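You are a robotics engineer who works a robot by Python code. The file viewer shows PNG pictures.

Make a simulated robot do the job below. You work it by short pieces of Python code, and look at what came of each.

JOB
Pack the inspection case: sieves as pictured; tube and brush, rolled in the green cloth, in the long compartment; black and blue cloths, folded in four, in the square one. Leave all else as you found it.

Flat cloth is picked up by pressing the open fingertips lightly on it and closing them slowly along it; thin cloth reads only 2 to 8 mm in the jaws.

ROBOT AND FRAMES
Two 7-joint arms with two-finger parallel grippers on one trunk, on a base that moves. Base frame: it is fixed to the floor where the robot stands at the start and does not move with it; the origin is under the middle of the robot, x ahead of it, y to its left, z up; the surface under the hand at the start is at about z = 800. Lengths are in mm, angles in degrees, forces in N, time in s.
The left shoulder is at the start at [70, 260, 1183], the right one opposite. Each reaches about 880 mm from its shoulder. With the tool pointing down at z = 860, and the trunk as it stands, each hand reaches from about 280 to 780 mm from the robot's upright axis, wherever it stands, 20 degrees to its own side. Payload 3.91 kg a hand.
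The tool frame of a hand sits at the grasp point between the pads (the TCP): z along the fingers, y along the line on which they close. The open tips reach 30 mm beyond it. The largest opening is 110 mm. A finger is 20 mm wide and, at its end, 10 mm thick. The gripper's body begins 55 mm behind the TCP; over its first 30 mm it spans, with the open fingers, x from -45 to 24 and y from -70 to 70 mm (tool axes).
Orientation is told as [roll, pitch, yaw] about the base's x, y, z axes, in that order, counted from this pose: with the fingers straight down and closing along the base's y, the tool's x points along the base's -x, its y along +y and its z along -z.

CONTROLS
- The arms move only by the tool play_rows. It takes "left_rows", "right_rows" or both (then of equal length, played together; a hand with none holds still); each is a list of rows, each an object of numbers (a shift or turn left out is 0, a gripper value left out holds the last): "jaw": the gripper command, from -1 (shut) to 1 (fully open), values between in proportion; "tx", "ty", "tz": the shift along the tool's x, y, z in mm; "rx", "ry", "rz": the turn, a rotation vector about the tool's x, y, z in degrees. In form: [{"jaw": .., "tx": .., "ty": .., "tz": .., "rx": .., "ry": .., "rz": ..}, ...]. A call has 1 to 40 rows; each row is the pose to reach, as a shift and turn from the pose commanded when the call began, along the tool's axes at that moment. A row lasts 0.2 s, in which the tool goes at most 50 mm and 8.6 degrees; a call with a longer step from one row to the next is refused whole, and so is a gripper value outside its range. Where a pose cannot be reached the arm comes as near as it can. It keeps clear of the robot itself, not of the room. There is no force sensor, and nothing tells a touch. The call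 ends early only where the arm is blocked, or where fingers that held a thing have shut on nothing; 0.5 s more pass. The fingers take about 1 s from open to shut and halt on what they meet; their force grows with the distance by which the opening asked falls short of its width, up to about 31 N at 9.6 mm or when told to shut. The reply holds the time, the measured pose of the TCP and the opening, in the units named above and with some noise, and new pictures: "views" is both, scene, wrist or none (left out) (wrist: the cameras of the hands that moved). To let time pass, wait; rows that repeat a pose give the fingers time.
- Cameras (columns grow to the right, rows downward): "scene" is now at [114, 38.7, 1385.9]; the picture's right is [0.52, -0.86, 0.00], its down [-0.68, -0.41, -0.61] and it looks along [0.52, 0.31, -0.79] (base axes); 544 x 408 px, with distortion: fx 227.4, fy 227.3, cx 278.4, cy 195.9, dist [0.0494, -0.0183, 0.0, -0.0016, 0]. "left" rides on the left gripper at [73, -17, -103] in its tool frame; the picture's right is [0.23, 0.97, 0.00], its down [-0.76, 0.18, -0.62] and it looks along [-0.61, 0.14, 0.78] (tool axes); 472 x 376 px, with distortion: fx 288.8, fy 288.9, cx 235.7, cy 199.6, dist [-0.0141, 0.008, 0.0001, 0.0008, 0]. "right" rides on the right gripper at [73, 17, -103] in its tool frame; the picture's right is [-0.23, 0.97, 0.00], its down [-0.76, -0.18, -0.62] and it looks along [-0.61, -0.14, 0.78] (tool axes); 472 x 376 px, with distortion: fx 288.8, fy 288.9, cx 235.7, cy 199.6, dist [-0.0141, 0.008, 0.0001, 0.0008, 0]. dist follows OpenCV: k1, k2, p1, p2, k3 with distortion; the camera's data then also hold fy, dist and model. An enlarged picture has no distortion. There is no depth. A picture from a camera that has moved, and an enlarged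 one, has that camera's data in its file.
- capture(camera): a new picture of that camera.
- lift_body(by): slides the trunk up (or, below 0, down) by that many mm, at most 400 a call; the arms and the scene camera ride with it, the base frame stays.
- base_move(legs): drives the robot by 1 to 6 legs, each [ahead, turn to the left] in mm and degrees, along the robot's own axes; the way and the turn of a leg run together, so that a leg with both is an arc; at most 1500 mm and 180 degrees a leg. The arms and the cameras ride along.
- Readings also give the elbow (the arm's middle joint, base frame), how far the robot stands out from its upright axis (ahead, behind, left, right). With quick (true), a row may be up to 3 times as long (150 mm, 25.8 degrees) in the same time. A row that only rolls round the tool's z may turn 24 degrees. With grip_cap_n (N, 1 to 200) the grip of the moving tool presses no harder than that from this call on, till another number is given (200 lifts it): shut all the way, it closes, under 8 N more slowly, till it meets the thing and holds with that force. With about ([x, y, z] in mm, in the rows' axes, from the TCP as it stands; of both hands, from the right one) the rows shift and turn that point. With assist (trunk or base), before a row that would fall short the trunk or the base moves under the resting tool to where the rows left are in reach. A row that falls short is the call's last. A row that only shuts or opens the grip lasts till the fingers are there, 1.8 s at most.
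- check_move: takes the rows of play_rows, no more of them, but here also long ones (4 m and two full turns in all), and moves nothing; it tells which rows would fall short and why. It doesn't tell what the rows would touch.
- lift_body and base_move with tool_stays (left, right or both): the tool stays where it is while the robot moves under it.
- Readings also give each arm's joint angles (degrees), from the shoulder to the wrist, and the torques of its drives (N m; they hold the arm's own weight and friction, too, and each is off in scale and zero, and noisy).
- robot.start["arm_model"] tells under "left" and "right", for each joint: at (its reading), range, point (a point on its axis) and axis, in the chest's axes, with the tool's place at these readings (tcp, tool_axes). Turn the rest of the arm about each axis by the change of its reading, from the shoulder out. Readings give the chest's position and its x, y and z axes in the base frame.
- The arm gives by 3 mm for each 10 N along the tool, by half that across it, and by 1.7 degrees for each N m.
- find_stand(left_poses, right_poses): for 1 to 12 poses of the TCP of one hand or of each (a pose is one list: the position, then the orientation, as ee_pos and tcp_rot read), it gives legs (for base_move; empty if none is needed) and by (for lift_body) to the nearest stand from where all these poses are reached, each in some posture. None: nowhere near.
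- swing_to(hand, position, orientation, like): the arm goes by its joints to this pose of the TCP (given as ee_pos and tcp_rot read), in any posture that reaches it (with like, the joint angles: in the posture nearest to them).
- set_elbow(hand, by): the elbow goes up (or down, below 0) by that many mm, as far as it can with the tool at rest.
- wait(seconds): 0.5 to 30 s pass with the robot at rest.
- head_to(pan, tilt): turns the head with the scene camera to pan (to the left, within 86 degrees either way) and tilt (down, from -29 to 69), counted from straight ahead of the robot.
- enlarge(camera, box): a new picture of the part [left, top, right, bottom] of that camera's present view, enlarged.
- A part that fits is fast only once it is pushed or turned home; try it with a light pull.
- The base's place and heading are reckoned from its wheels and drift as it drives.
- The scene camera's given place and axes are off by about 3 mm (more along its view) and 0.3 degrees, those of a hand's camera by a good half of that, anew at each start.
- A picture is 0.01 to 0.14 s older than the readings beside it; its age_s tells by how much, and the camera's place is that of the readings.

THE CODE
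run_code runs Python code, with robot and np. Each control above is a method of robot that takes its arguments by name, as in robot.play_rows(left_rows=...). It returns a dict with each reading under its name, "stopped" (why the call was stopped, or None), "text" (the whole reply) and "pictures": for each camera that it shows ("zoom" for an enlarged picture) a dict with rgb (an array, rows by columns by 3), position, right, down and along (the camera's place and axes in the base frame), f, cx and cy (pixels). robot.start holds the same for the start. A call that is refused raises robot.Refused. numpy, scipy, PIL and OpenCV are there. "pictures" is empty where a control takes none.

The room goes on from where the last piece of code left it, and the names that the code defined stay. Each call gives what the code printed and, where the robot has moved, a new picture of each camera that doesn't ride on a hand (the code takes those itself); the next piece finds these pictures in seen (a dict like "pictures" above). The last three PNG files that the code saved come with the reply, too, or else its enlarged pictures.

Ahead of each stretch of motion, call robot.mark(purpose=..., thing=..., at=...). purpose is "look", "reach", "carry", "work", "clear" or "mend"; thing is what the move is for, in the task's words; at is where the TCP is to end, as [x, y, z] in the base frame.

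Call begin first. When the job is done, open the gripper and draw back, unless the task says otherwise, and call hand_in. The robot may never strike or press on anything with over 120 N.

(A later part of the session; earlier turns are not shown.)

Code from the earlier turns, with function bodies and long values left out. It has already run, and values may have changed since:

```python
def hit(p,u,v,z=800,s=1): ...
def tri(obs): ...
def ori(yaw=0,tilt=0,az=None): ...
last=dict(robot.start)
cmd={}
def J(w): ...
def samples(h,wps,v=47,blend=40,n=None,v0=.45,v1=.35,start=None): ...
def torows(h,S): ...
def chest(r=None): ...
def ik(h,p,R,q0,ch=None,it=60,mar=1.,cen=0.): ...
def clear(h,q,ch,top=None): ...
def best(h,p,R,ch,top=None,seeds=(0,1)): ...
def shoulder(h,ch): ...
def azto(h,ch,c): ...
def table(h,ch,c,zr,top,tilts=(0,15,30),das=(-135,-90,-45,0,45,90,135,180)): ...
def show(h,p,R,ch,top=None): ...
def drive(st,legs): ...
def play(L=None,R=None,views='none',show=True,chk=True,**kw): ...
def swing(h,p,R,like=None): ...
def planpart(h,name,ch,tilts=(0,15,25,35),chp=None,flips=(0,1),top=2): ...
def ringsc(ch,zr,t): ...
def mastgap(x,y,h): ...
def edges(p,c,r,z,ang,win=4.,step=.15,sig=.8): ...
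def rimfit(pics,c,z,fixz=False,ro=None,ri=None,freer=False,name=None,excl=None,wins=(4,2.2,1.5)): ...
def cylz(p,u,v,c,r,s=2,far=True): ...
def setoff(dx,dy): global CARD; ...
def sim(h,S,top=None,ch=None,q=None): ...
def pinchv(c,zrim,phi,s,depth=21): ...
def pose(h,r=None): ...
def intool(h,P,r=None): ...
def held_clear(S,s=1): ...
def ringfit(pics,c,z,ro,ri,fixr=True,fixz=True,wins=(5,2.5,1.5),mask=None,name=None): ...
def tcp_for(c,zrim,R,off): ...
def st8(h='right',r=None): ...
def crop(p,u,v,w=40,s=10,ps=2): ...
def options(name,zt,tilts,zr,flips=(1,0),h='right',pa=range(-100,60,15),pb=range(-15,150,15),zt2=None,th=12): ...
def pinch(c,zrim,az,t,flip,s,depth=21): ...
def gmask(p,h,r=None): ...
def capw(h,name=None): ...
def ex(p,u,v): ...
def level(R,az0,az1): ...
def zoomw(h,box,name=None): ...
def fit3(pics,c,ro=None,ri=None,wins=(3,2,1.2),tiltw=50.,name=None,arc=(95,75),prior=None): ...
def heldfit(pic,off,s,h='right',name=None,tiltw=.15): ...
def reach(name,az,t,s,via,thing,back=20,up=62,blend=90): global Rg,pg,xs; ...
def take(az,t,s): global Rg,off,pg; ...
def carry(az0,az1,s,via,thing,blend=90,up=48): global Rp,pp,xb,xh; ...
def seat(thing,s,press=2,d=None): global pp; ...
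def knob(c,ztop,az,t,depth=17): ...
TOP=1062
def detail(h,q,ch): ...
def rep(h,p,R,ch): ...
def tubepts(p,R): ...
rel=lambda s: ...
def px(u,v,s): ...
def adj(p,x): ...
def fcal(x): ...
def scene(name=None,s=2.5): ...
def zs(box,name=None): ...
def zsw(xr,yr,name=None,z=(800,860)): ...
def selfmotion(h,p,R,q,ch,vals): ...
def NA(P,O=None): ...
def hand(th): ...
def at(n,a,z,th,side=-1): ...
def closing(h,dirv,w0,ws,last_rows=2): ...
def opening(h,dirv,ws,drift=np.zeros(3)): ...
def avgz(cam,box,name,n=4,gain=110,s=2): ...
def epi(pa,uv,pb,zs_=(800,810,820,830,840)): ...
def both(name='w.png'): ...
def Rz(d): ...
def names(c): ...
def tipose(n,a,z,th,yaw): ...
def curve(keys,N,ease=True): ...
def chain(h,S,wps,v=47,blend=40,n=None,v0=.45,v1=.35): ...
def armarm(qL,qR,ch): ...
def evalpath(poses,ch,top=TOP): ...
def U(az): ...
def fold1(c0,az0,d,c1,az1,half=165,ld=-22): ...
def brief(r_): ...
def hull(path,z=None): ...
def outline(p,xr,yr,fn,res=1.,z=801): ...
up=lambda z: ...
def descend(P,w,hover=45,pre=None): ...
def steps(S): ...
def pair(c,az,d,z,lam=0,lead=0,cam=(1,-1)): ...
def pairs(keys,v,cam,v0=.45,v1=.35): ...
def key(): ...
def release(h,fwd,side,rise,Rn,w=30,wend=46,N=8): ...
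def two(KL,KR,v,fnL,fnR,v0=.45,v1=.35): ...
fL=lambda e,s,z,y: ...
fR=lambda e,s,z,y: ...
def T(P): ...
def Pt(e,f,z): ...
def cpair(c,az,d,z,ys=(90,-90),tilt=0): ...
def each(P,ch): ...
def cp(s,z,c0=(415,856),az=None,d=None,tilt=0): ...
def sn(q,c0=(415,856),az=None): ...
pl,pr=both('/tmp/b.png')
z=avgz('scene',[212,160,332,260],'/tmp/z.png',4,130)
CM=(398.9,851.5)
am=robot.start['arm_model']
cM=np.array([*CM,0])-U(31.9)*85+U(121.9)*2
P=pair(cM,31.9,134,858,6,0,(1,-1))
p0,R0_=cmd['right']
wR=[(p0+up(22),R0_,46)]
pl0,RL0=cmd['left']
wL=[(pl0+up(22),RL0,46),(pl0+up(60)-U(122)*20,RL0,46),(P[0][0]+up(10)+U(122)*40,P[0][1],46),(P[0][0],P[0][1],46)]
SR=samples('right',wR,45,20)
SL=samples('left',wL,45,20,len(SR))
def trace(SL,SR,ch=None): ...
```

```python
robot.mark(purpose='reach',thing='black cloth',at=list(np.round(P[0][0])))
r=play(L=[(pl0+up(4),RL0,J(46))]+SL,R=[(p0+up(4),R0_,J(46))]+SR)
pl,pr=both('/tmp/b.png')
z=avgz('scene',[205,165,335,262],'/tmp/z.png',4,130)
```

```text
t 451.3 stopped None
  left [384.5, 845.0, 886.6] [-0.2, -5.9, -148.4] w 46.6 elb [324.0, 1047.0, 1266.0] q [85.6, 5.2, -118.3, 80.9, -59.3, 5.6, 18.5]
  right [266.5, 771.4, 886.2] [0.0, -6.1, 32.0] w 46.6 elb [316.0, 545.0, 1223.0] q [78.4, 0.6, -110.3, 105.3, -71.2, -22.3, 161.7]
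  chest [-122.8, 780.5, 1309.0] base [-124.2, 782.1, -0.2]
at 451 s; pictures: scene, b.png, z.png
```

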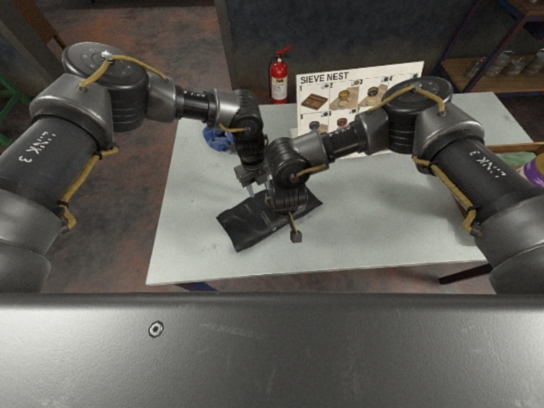

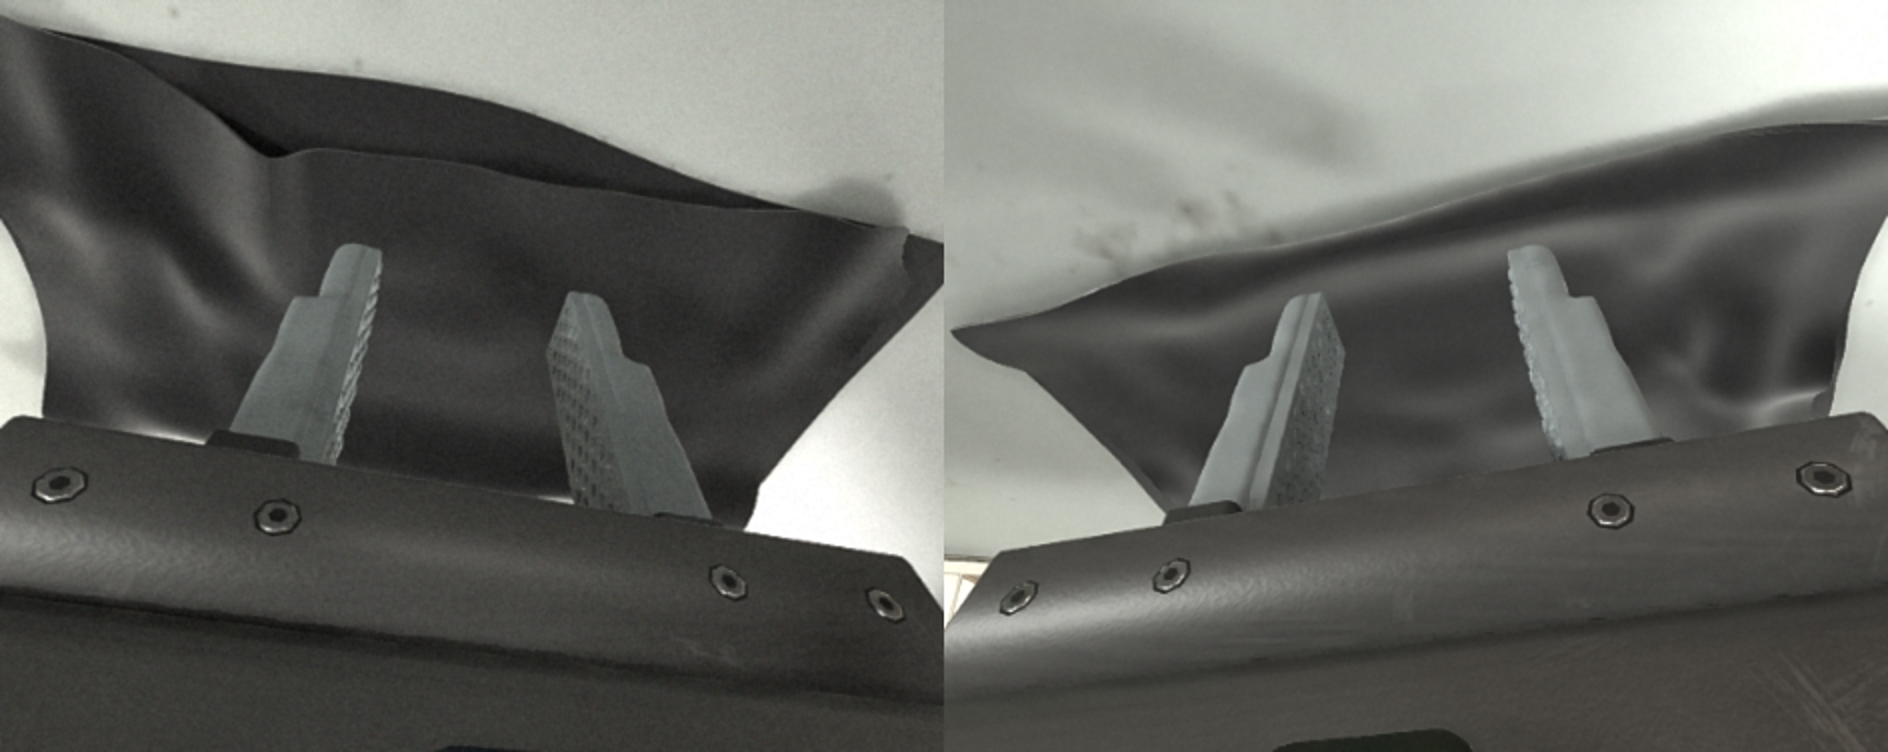

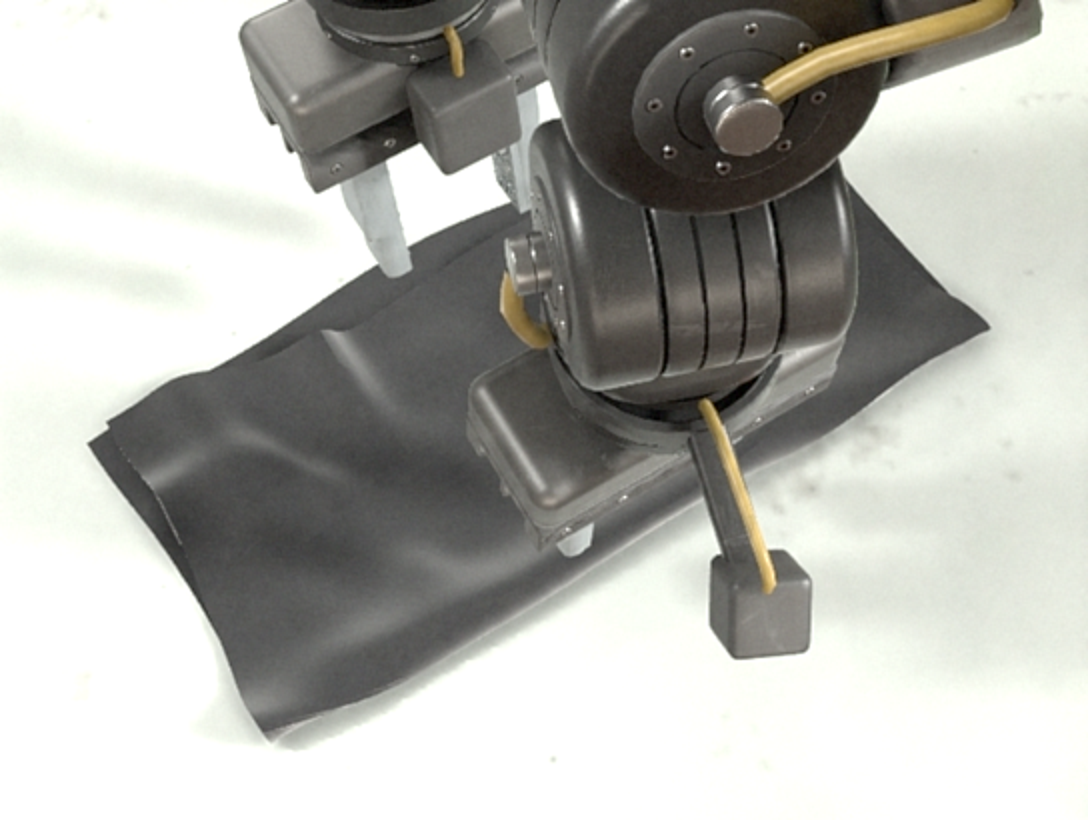

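```python
q,e=tri([(z,990,326,2),(pr,950-944,330,2)]); print('foldR',q,sn(q,CM,121.9),e)
for zz in (808,815):
    print(zz,[sn(hit(pr,u-944,v,zz,2),CM,121.9).tolist() for u,v in [(1180,262),(1300,240),(1450,203),(1600,166),(1750,131)]])
print('shadow',[sn(hit(pr,u-944,v,800,2),CM,121.9).tolist() for u,v in [(1300,218),(1600,145),(1800,97)]])
print('top edge',[sn(hit(pl,u,v,802,2),CM,121.9).tolist() for u,v in [(130,60),(270,155),(330,149),(450,160),(560,186),(700,208),(905,229)]])
print('low edge',[sn(hit(pl,u,v,801,2),CM,121.9).tolist() for u,v in [(5,18),(250,66),(450,93),(600,140),(940,242)]])
print('sideL',[sn(hit(pl,u,v,801,2),CM,121.9).tolist() for u,v in [(2,215),(45,350),(45,410)]],[sn(hit(pr,u-944,v,801,2),CM,121.9).tolist() for u,v in [(1886,210),(1845,330),(1832,410)]])
print('sideR',[sn(hit(pl,u,v,801,2),CM,121.9).tolist() for u,v in [(940,285),(850,375),(760,484)]],[sn(hit(pr,u-944,v,801,2),CM,121.9).tolist() for u,v in [(1028,371),(1100,440),(1160,505)]])
for nm,(u,v) in dict(LL=(87,443),TL=(105,422),foldL=(270,742)).items(): print(nm,sn(hit(z,u,v,815 if 'fold' in nm else 801,2),CM,121.9))
```

```text
foldR [358.3 629.7 813.2] [-151.7 -166.9] [0.3, 0.3]
808 [[-154.2, -76.8], [-152.3, -34.7], [-153.2, 15.7], [-154.2, 62.2], [-154.5, 105.5]]
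815 [[-157.6, -72.9], [-155.7, -32.5], [-156.6, 15.9], [-157.5, 60.5], [-157.9, 102.0]]
shadow [[-156.0, -34.3], [-157.0, 64.3], [-157.5, 122.4]]
top edge [[1.0, 106.3], [-17.1, 67.9], [-10.9, 49.6], [-5.7, 12.9], [-5.6, -22.8], [-1.9, -69.3], [7.4, -138.1]]
low edge [[3.6, 138.5], [6.9, 73.4], [12.8, 16.7], [10.4, -30.1], [5.7, -153.7]]
sideL [[-60.0, 159.2], [-122.2, 161.9], [-161.5, 172.4]] [[-112.7, 159.1], [-59.9, 160.3], [-10.6, 168.0]]
sideR [[-8.6, -166.6], [-53.7, -164.3], [-127.7, -169.5]] [[-119.8, -165.9], [-75.1, -162.7], [-22.2, -162.9]]
LL [ -1.2 168.2]
TL [  3.5 158.2]
foldL [-152.6  159.8]
at 451 s; pictures: none, as the robot has not moved
```

```python
cM=np.array([*CM,0])-U(31.9)*83.5+U(121.9)*0.5
P=pair(cM,31.9,133,801.6,6,0,(1,-1))
P[1]=(P[1][0]+up(.4),P[1][1])
robot.mark(purpose='reach',thing='black cloth',at=list(np.round(P[0][0])))
SS={}
for i,h in enumerate('LR'):
    SS[h]=[(P[i][0]+up(dz),P[i][1],J(46)) for dz in (44,31,20,11,5,1.5,0,0)]+[(P[i][0],P[i][1],J(w)) for w in (43,40,37,34,31,28,25,22)]
r=play(**SS)
print(st8('left'),st8('right'))
pl,pr=both('/tmp/b.png')
```

```text
t 457.3 stopped None
  left [386.9, 843.1, 833.4] [0.0, -5.9, -148.3] w 21.8 elb [317.0, 1033.0, 1225.0] q [79.6, 2.9, -120.6, 72.3, -56.0, 4.8, 13.8]
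  right [268.2, 771.4, 831.8] [-0.1, -6.4, 31.9] w 20.4 elb [304.0, 545.0, 1181.0] q [72.1, 0.6, -113.1, 97.4, -66.2, -26.4, 153.6]
  chest [-124.0, 780.3, 1309.0] base [-124.2, 782.1, -0.2]
  cmd [386.9 844.6 831.4] meas-cmd [ 0.  -1.5  2. ] rot err [ 0.1 -0.1 -0.2] w 21.8 tq [16.18, -0.55, 3.16, -0.48, -0.16, -0.28, 0.13]
  cmd [268.6 771.  831.8] meas-cmd [-0.4  0.4 -0. ] rot err [ 0.1 -0.4 -0. ] w 20.4 tq [19.71, -2.51, 4.6, -1.35, -0.06, -0.16, -0.09]
None None
at 457 s; pictures: scene, b.png
```

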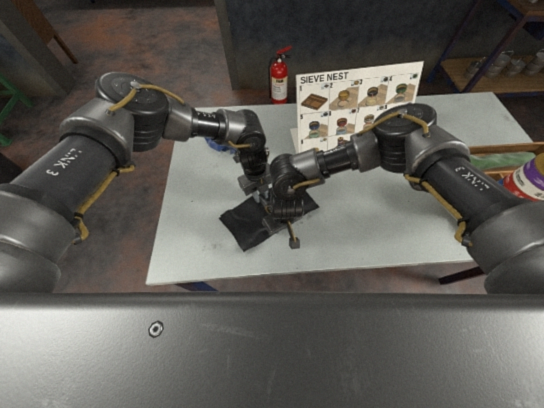

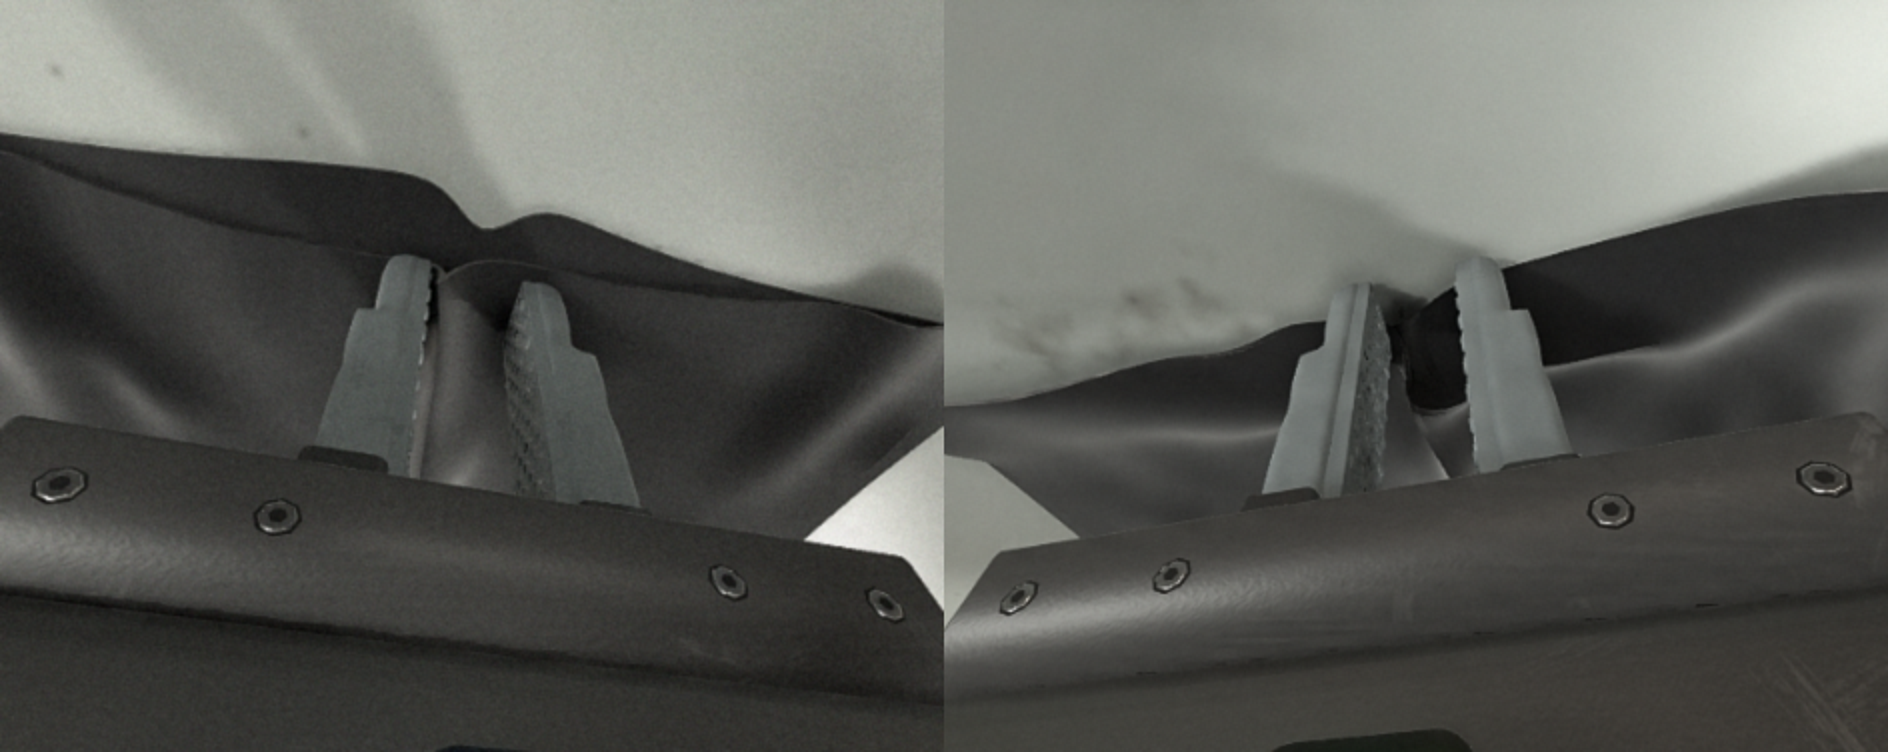

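```python
a=avgz('left',[150,80,350,240],'/tmp/zl.png',4,90)
b=avgz('right',[160,110,330,246],'/tmp/zr.png',4,90)
```

```text
at 457 s; pictures: zl.png, zr.png
```

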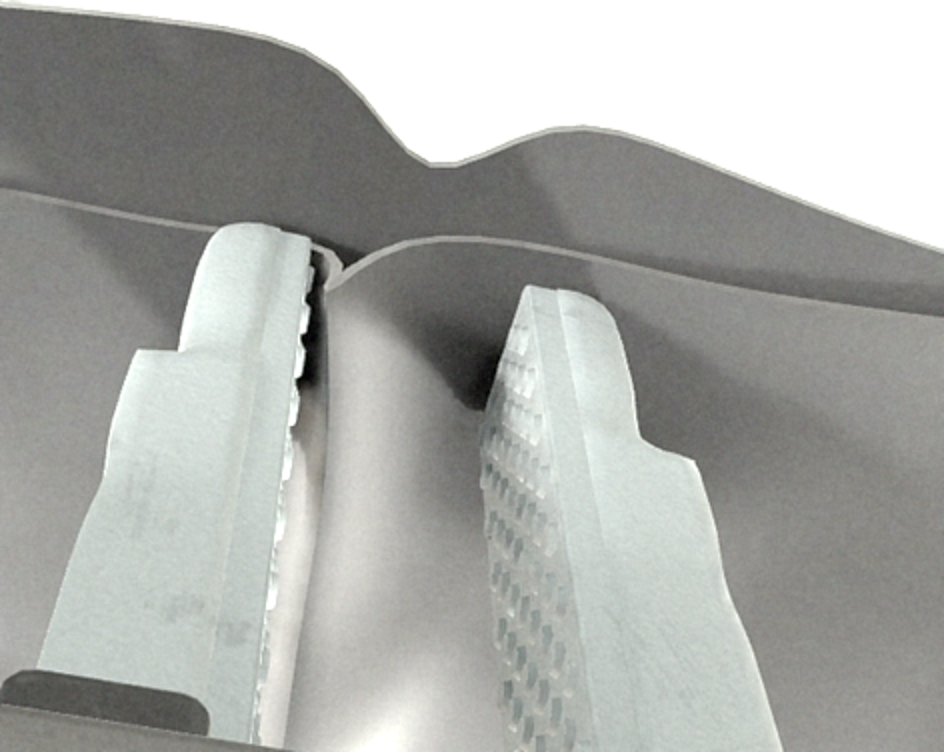

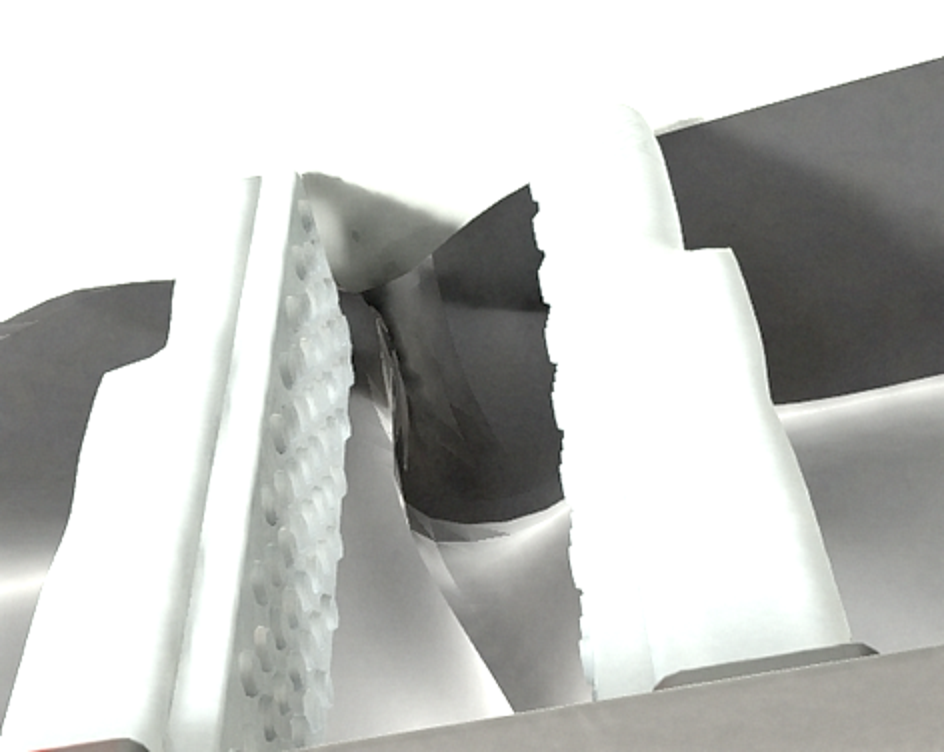

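```python
SS={}
for i,h in enumerate('LR'):
    SS[h]=[(P[i][0]-up(.8*i),P[i][1],J(w)) for w in (19,16,13,9,4,0,0,0)]
r=play(**SS)
pl,pr=both('/tmp/b.png')
z=avgz('scene',[205,165,335,262],'/tmp/z.png',4,130)
```

```text
t 465.6 stopped None
  left [386.5, 843.7, 833.4] [0.1, -5.9, -148.4] w 3.0 elb [317.0, 1033.9, 1225.0] q [79.6, 3.0, -120.5, 72.6, -56.0, 4.6, 13.8]
  right [268.2, 771.2, 831.5] [0.2, -6.2, 31.9] w 5.5 elb [305.0, 545.0, 1185.0] q [72.8, 0.5, -114.1, 97.5, -65.0, -25.6, 153.6]
  chest [-124.1, 780.5, 1308.8] base [-124.2, 782.1, -0.2]
at 466 s; pictures: scene, b.png, z.png
```

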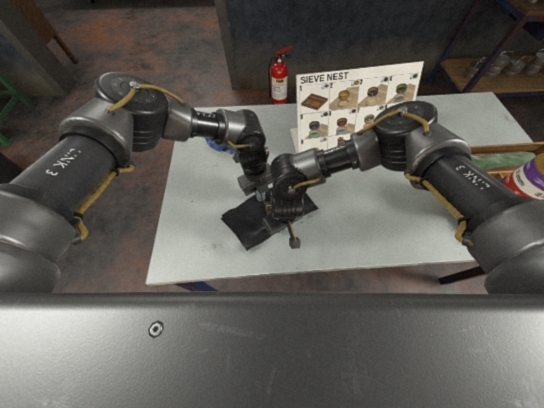

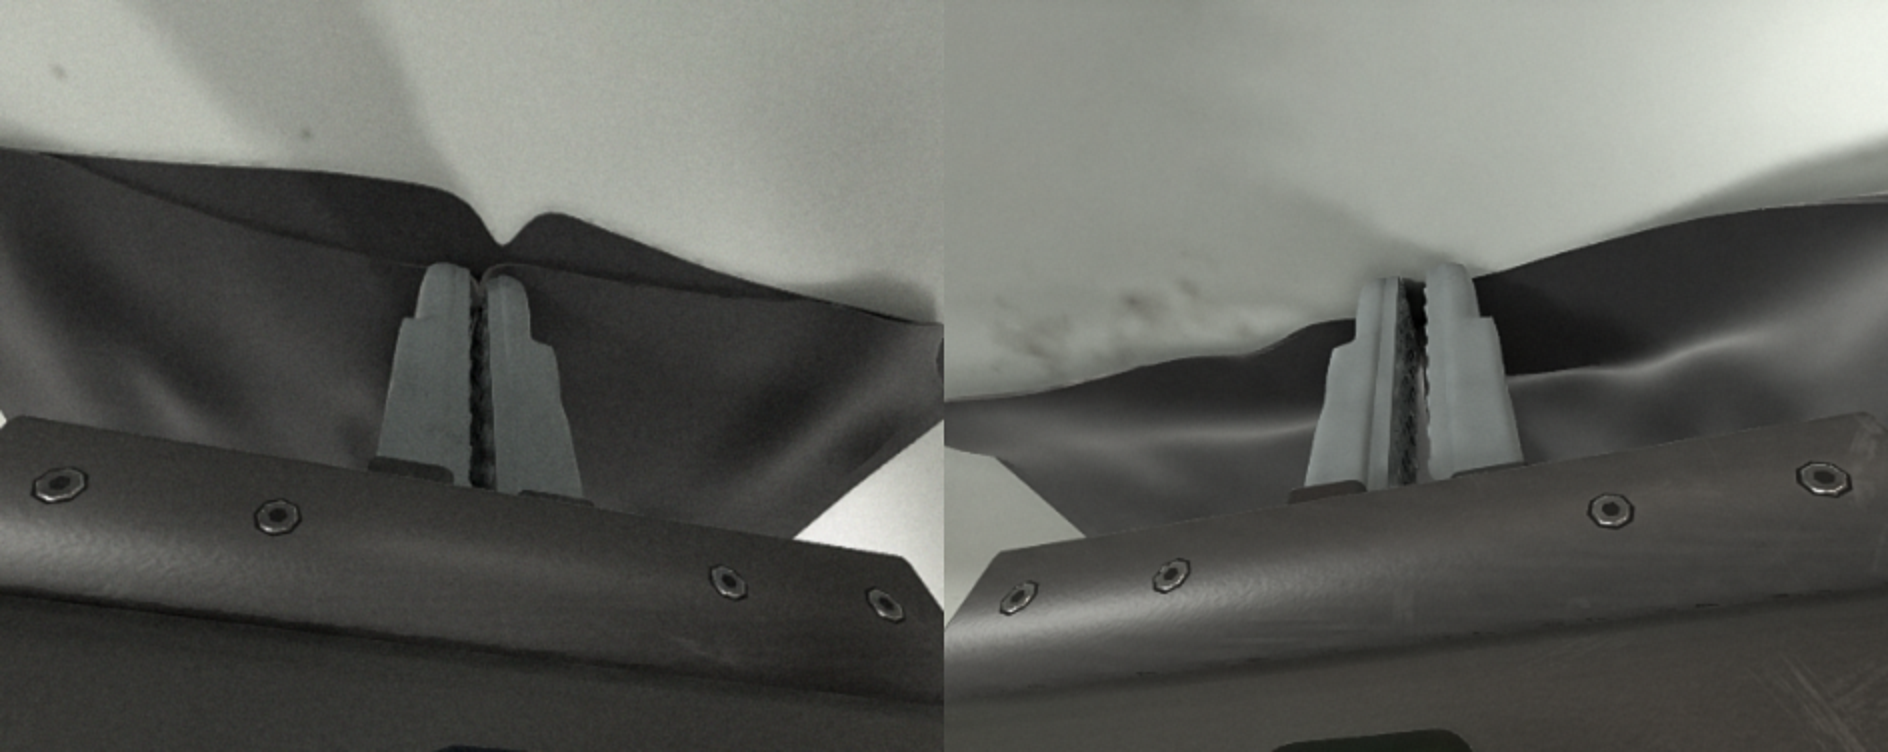

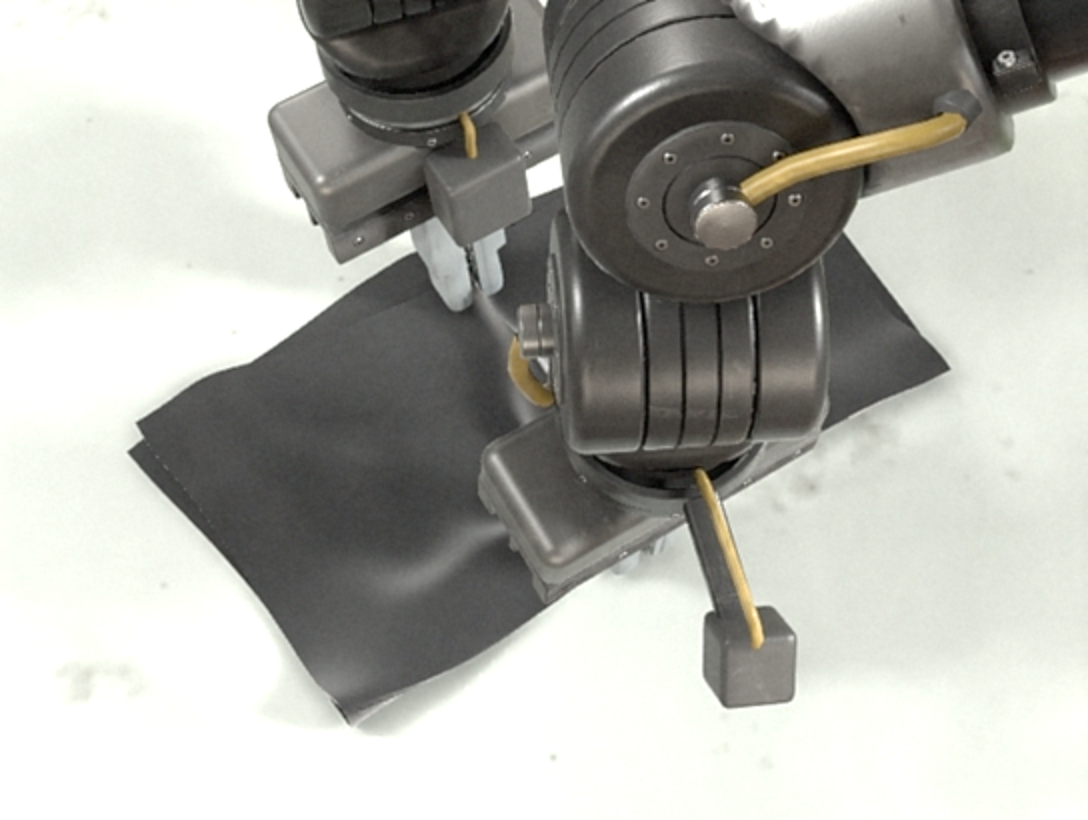

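```python
robot.mark(purpose='work',thing='black cloth',at=list(np.round(P[0][0]+up(36))))
SS={h:[(P[i][0]+up(dz),P[i][1],-1.) for dz in (4,11,22,36)] for i,h in enumerate('LR')}
r=play(**SS)
pl,pr=both('/tmp/b.png')
a=avgz('left',[150,50,350,210],'/tmp/zl.png',4,90)
```

```text
t 466.8 stopped None
  left [386.5, 844.1, 867.0] [0.1, -5.9, -148.4] w 2.6 elb [322.0, 1044.0, 1248.0] q [83.1, 4.7, -118.2, 77.7, -58.8, 4.8, 16.3]
  right [268.6, 770.5, 866.5] [0.2, -6.1, 31.8] w 5.2 elb [312.0, 543.0, 1208.0] q [76.2, 0.9, -111.4, 102.5, -69.2, -23.6, 158.5]
  chest [-123.0, 780.5, 1308.7] base [-124.2, 782.1, -0.2]
at 467 s; pictures: scene, b.png, zl.png
```

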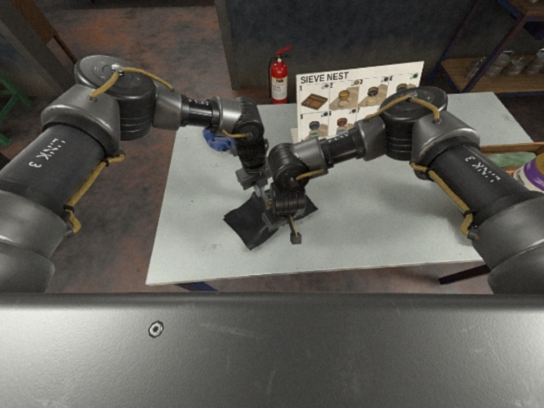

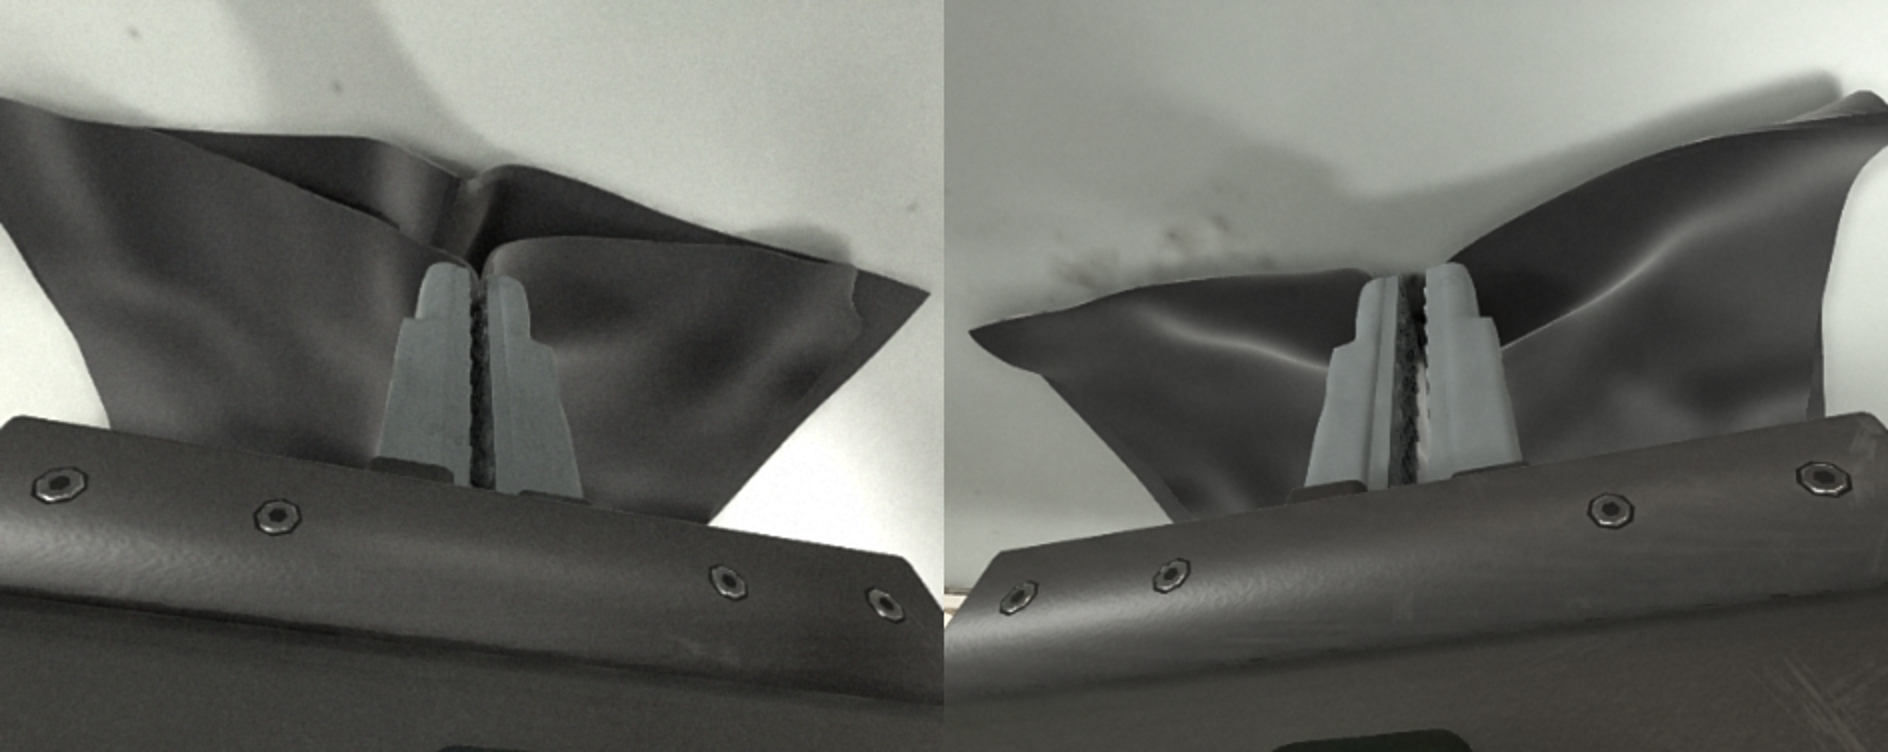

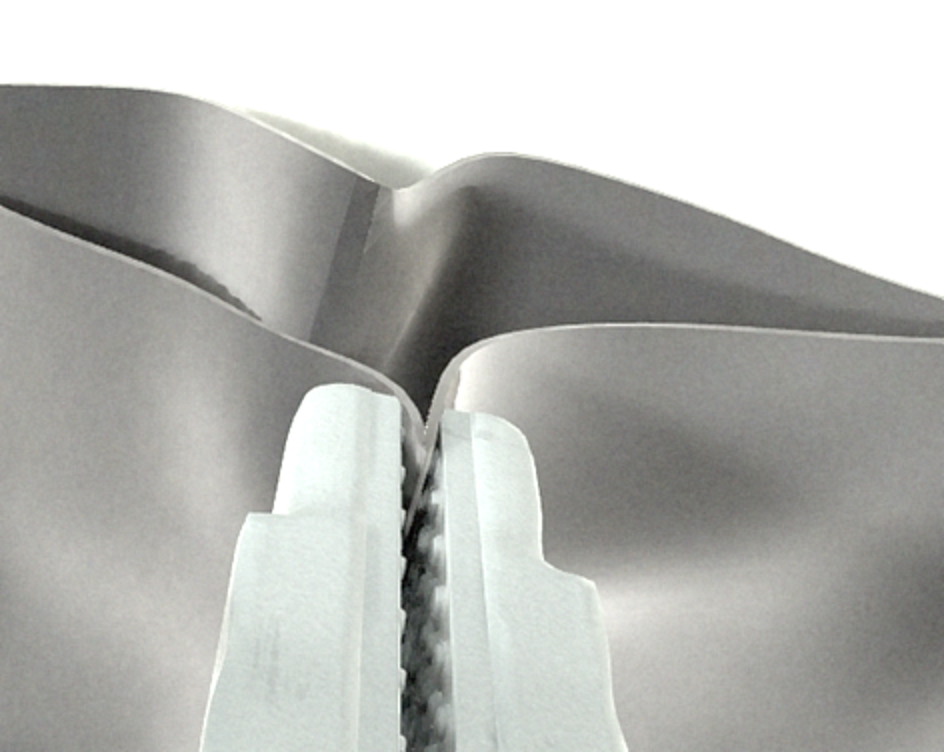

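```python
pF=P[0][0]+U(31.9)*9-U(121.9)*1.0; RF=P[0][1]
robot.mark(purpose='mend',thing='black cloth',at=list(np.round(pF)))
SL=[(P[0][0]+up(dz),RF,J(w)) for dz,w in ((24,0),(13,0),(8,0),(7,20),(7,38))]+[(pF+up(7),RF,J(38)),(pF+up(3),RF,J(38)),(pF-up(.5),RF,J(38)),(pF-up(.5),RF,J(38))]
SL+=[(pF-up(.5),RF,J(w)) for w in (35,32,29,26,23,20)]
SR=[(P[1][0]+up(dz),P[1][1],-1.) for dz in (24,13,6,3)]
r=play(L=SL,R=SR)
a=avgz('left',[150,80,350,240],'/tmp/zl.png',4,90)
```

```text
t 471.1 stopped None
  left [395.3, 847.3, 832.9] [-0.1, -6.1, -148.3] w 20.7 elb [318.0, 1031.0, 1227.0] q [80.1, 2.5, -121.9, 70.4, -55.1, 6.9, 12.8]
  right [269.1, 770.6, 834.0] [0.2, -6.1, 31.9] w 5.2 elb [305.0, 544.0, 1185.0] q [72.8, 0.7, -113.4, 97.8, -65.8, -25.6, 153.7]
  chest [-123.6, 780.3, 1308.6] base [-124.2, 782.1, -0.2]
at 471 s; pictures: scene, zl.png
```

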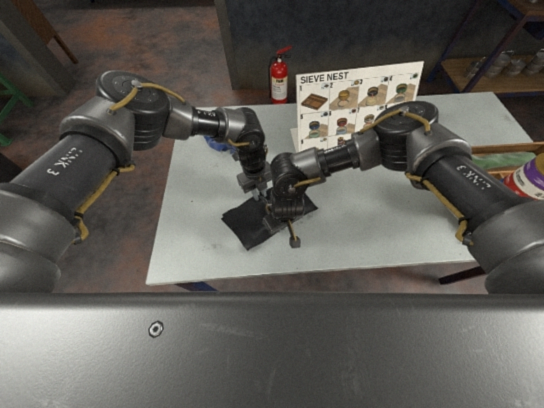

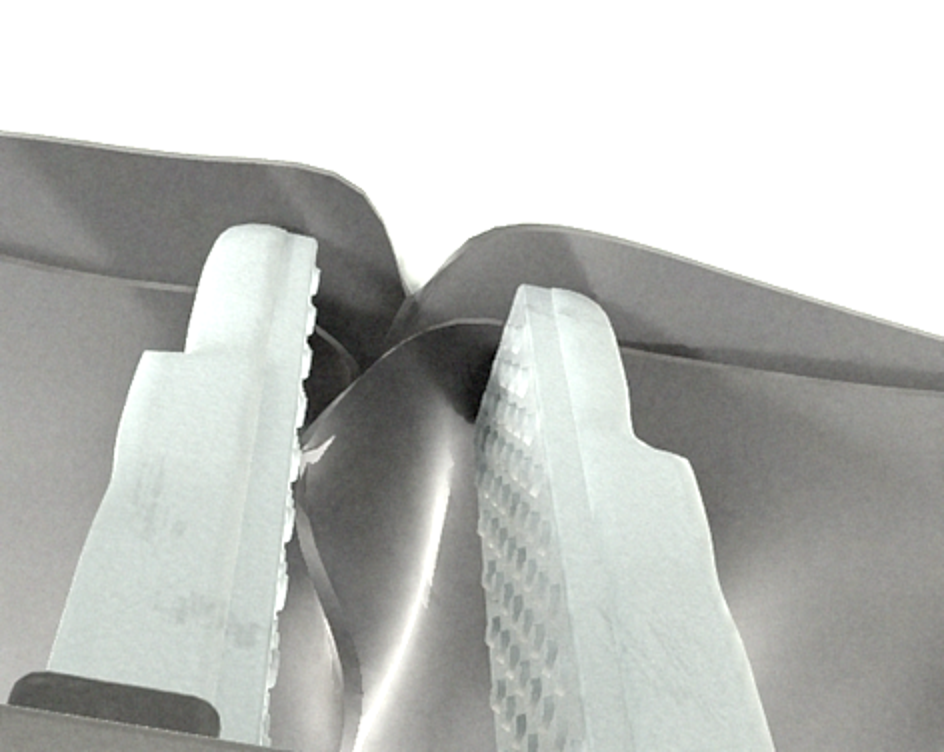

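```python
SL=[(pF-up(.5),RF,J(w)) for w in (17,14,10,5,0,0,0)]
r=play(L=SL)
a=avgz('left',[150,80,350,240],'/tmp/zl.png',4,90)
```

```text
t 478.4 stopped None
  left [394.8, 847.2, 832.9] [-0.2, -5.7, -148.2] w 6.7 elb [318.0, 1031.0, 1227.0] q [80.1, 2.5, -121.9, 70.8, -55.2, 6.3, 13.2]
  right [269.1, 770.7, 834.0] [0.2, -6.1, 31.9] w 5.2 elb [305.0, 544.0, 1185.0] q [72.8, 0.7, -113.4, 97.8, -65.8, -25.6, 153.7]
  chest [-123.6, 780.4, 1308.6] base [-124.2, 782.1, -0.2]
at 478 s; pictures: scene, zl.png
```

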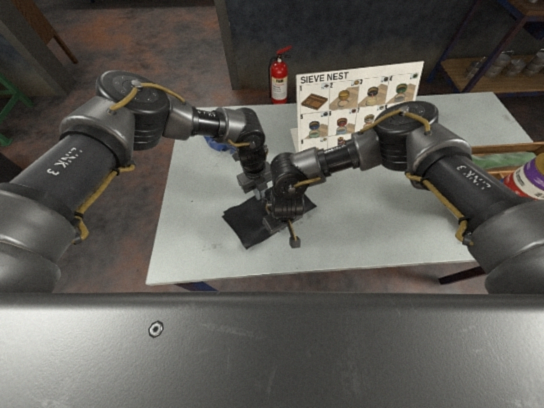

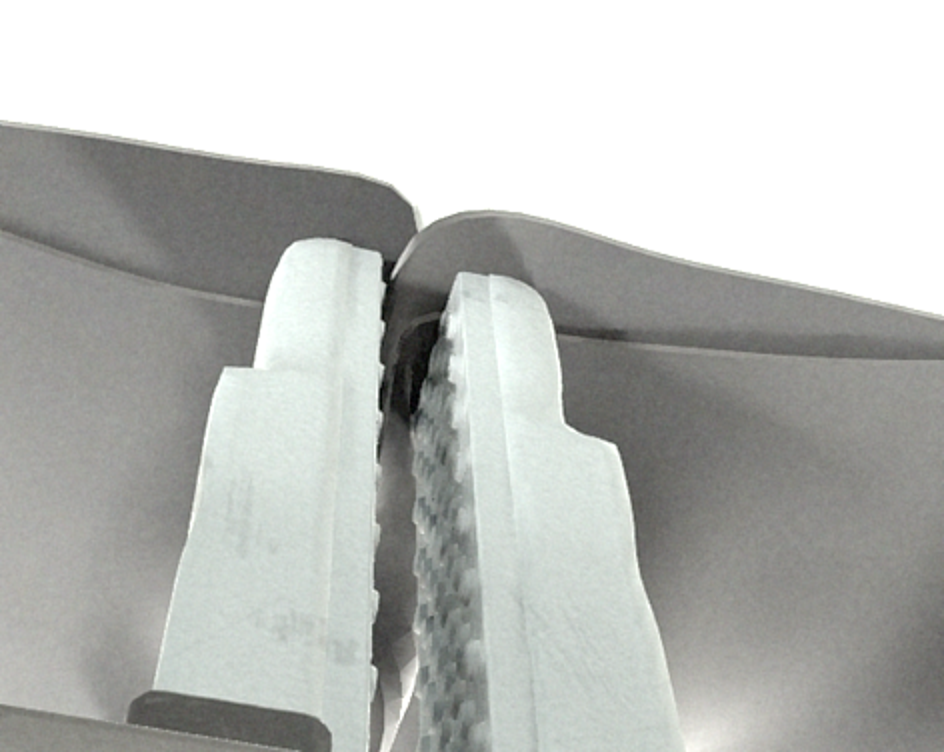

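```python
robot.mark(purpose='work',thing='black cloth',at=list(np.round(pF+up(46))))
SL=[(pF+up(dz),RF,-1.) for dz in (5,14,28,46)]; SR=[(P[1][0]+up(dz),P[1][1],-1.) for dz in (6,14,28,46)]
r=play(L=SL,R=SR)
pl,pr=both('/tmp/b.png')
```

```text
t 479.6 stopped None
  left [394.4, 847.7, 876.8] [-0.3, -5.8, -148.2] w 2.2 elb [323.0, 1043.0, 1258.0] q [84.6, 4.5, -118.9, 77.2, -58.9, 6.7, 16.2]
  right [269.2, 770.5, 877.0] [0.2, -6.1, 31.9] w 5.2 elb [314.0, 542.0, 1213.0] q [76.9, 1.1, -110.0, 103.7, -70.9, -23.0, 159.5]
  chest [-123.0, 780.5, 1308.6] base [-124.2, 782.1, -0.2]
at 480 s; pictures: scene, b.png
```

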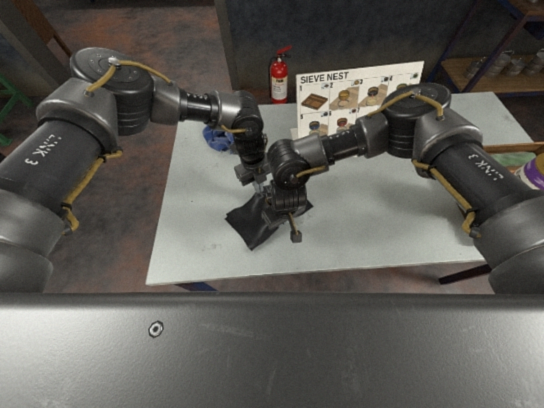

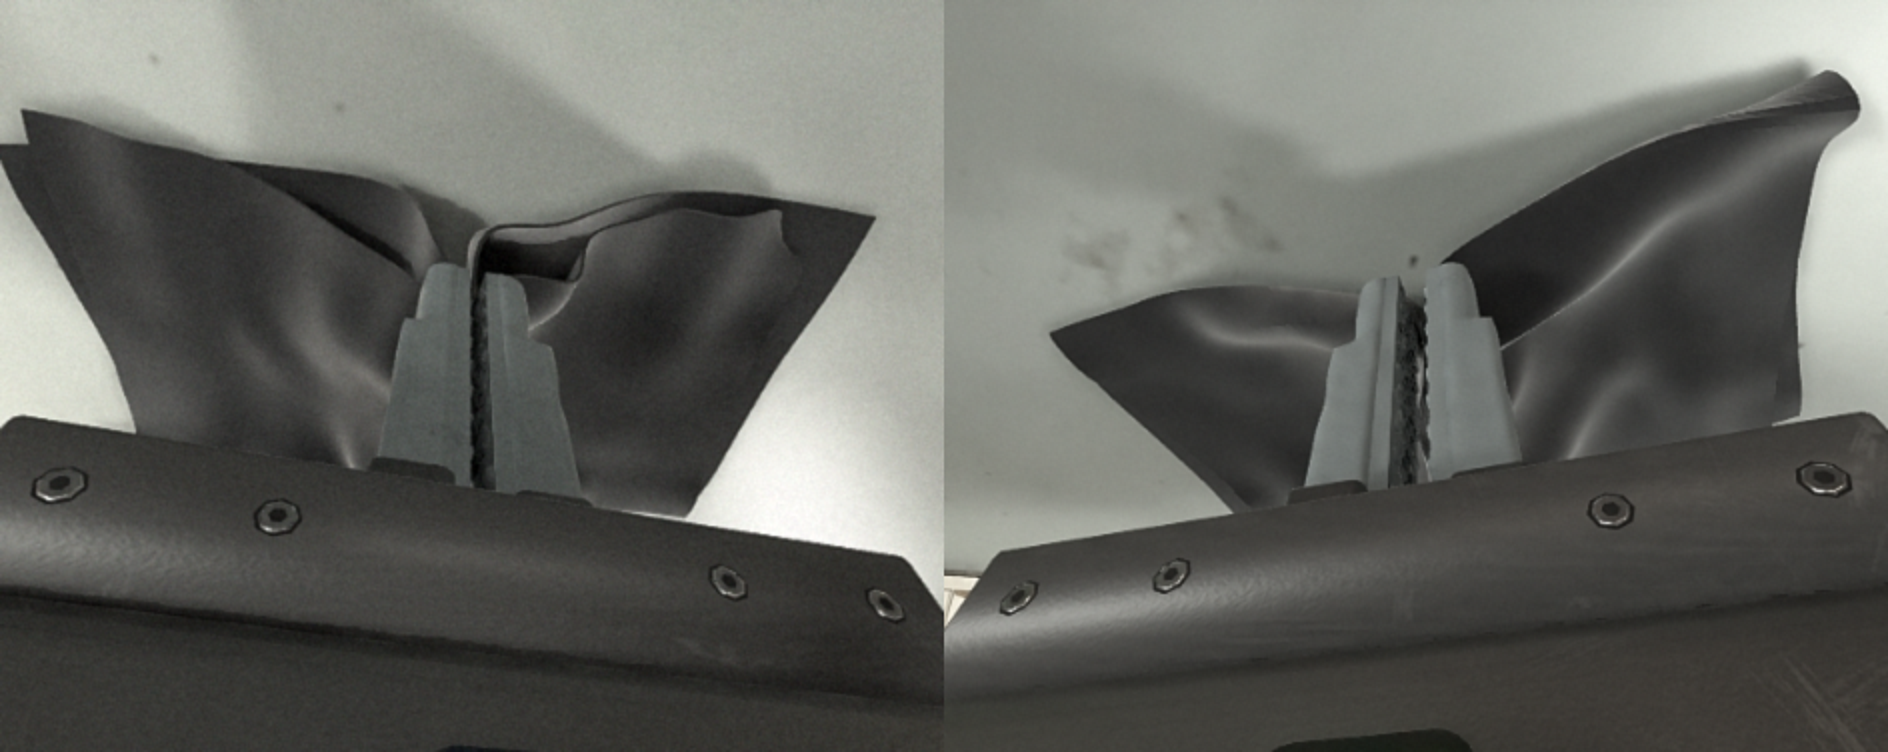

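```python
a=avgz('left',[130,70,400,285],'/tmp/zl.png',5,80)
b=avgz('right',[150,100,370,276],'/tmp/zr.png',5,80)
z=avgz('scene',[215,170,325,255],'/tmp/z.png',4,110)
```

```text
at 480 s; pictures: zl.png, zr.png, z.png
```

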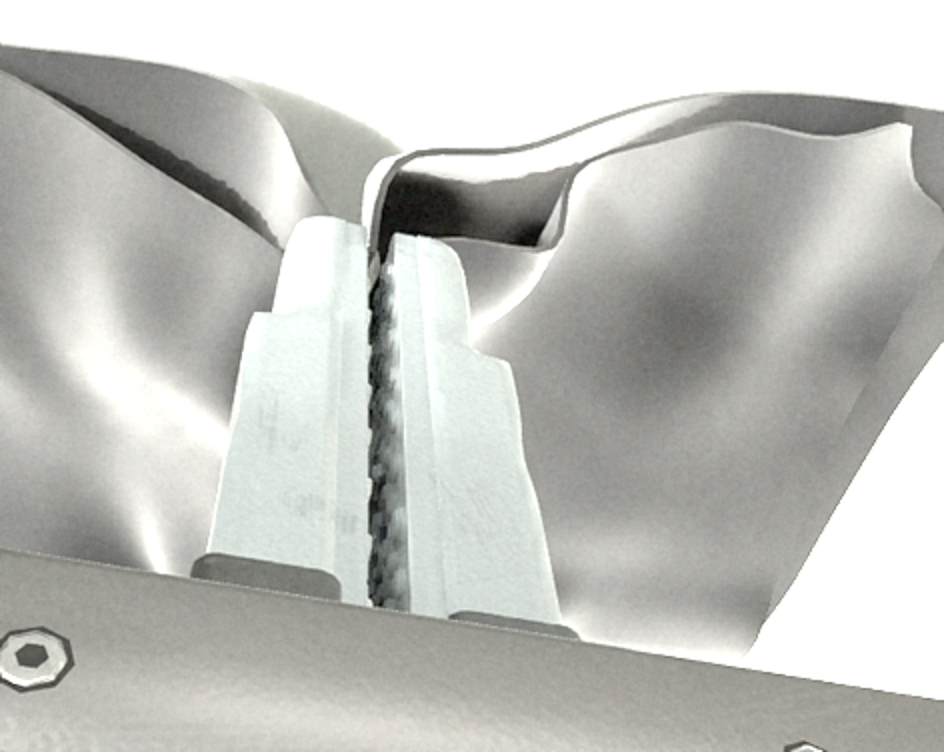

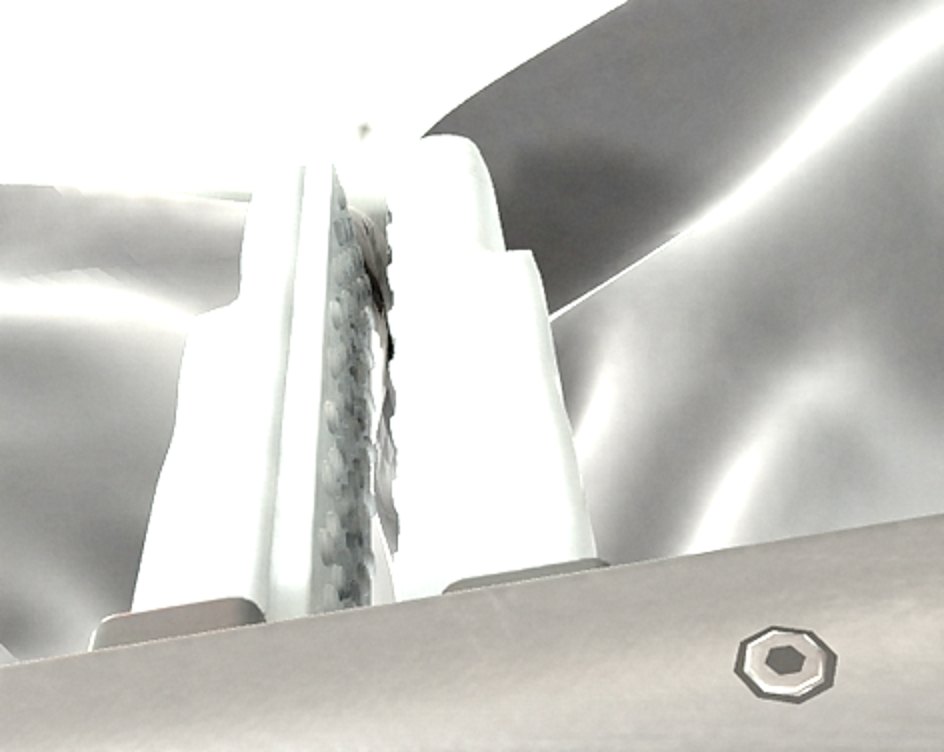

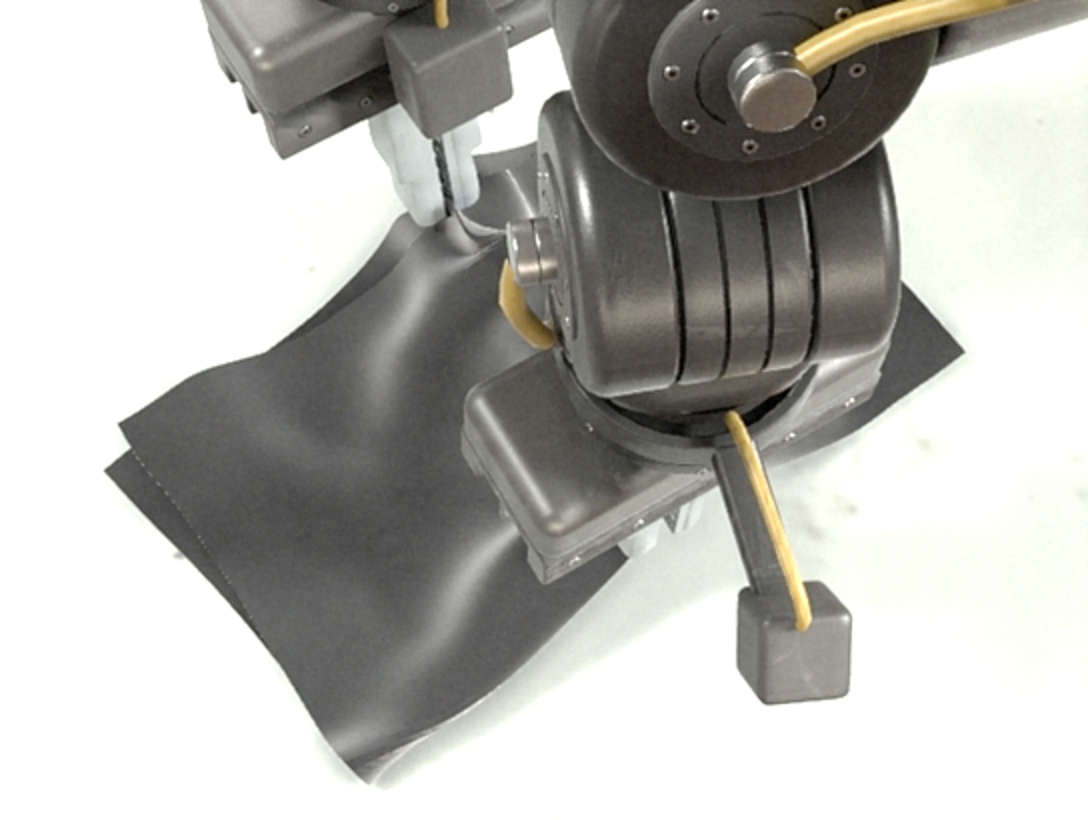

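```python
a=avgz('left',[200,105,280,169],'/tmp/zl.png',8,100)
a2=avgz('left',[200,150,280,250],'/tmp/zl2.png',8,100)
z=avgz('scene',[250,180,280,203],'/tmp/z.png',8,110)
```

```text
at 480 s; pictures: zl.png, zl2.png, z.png
```

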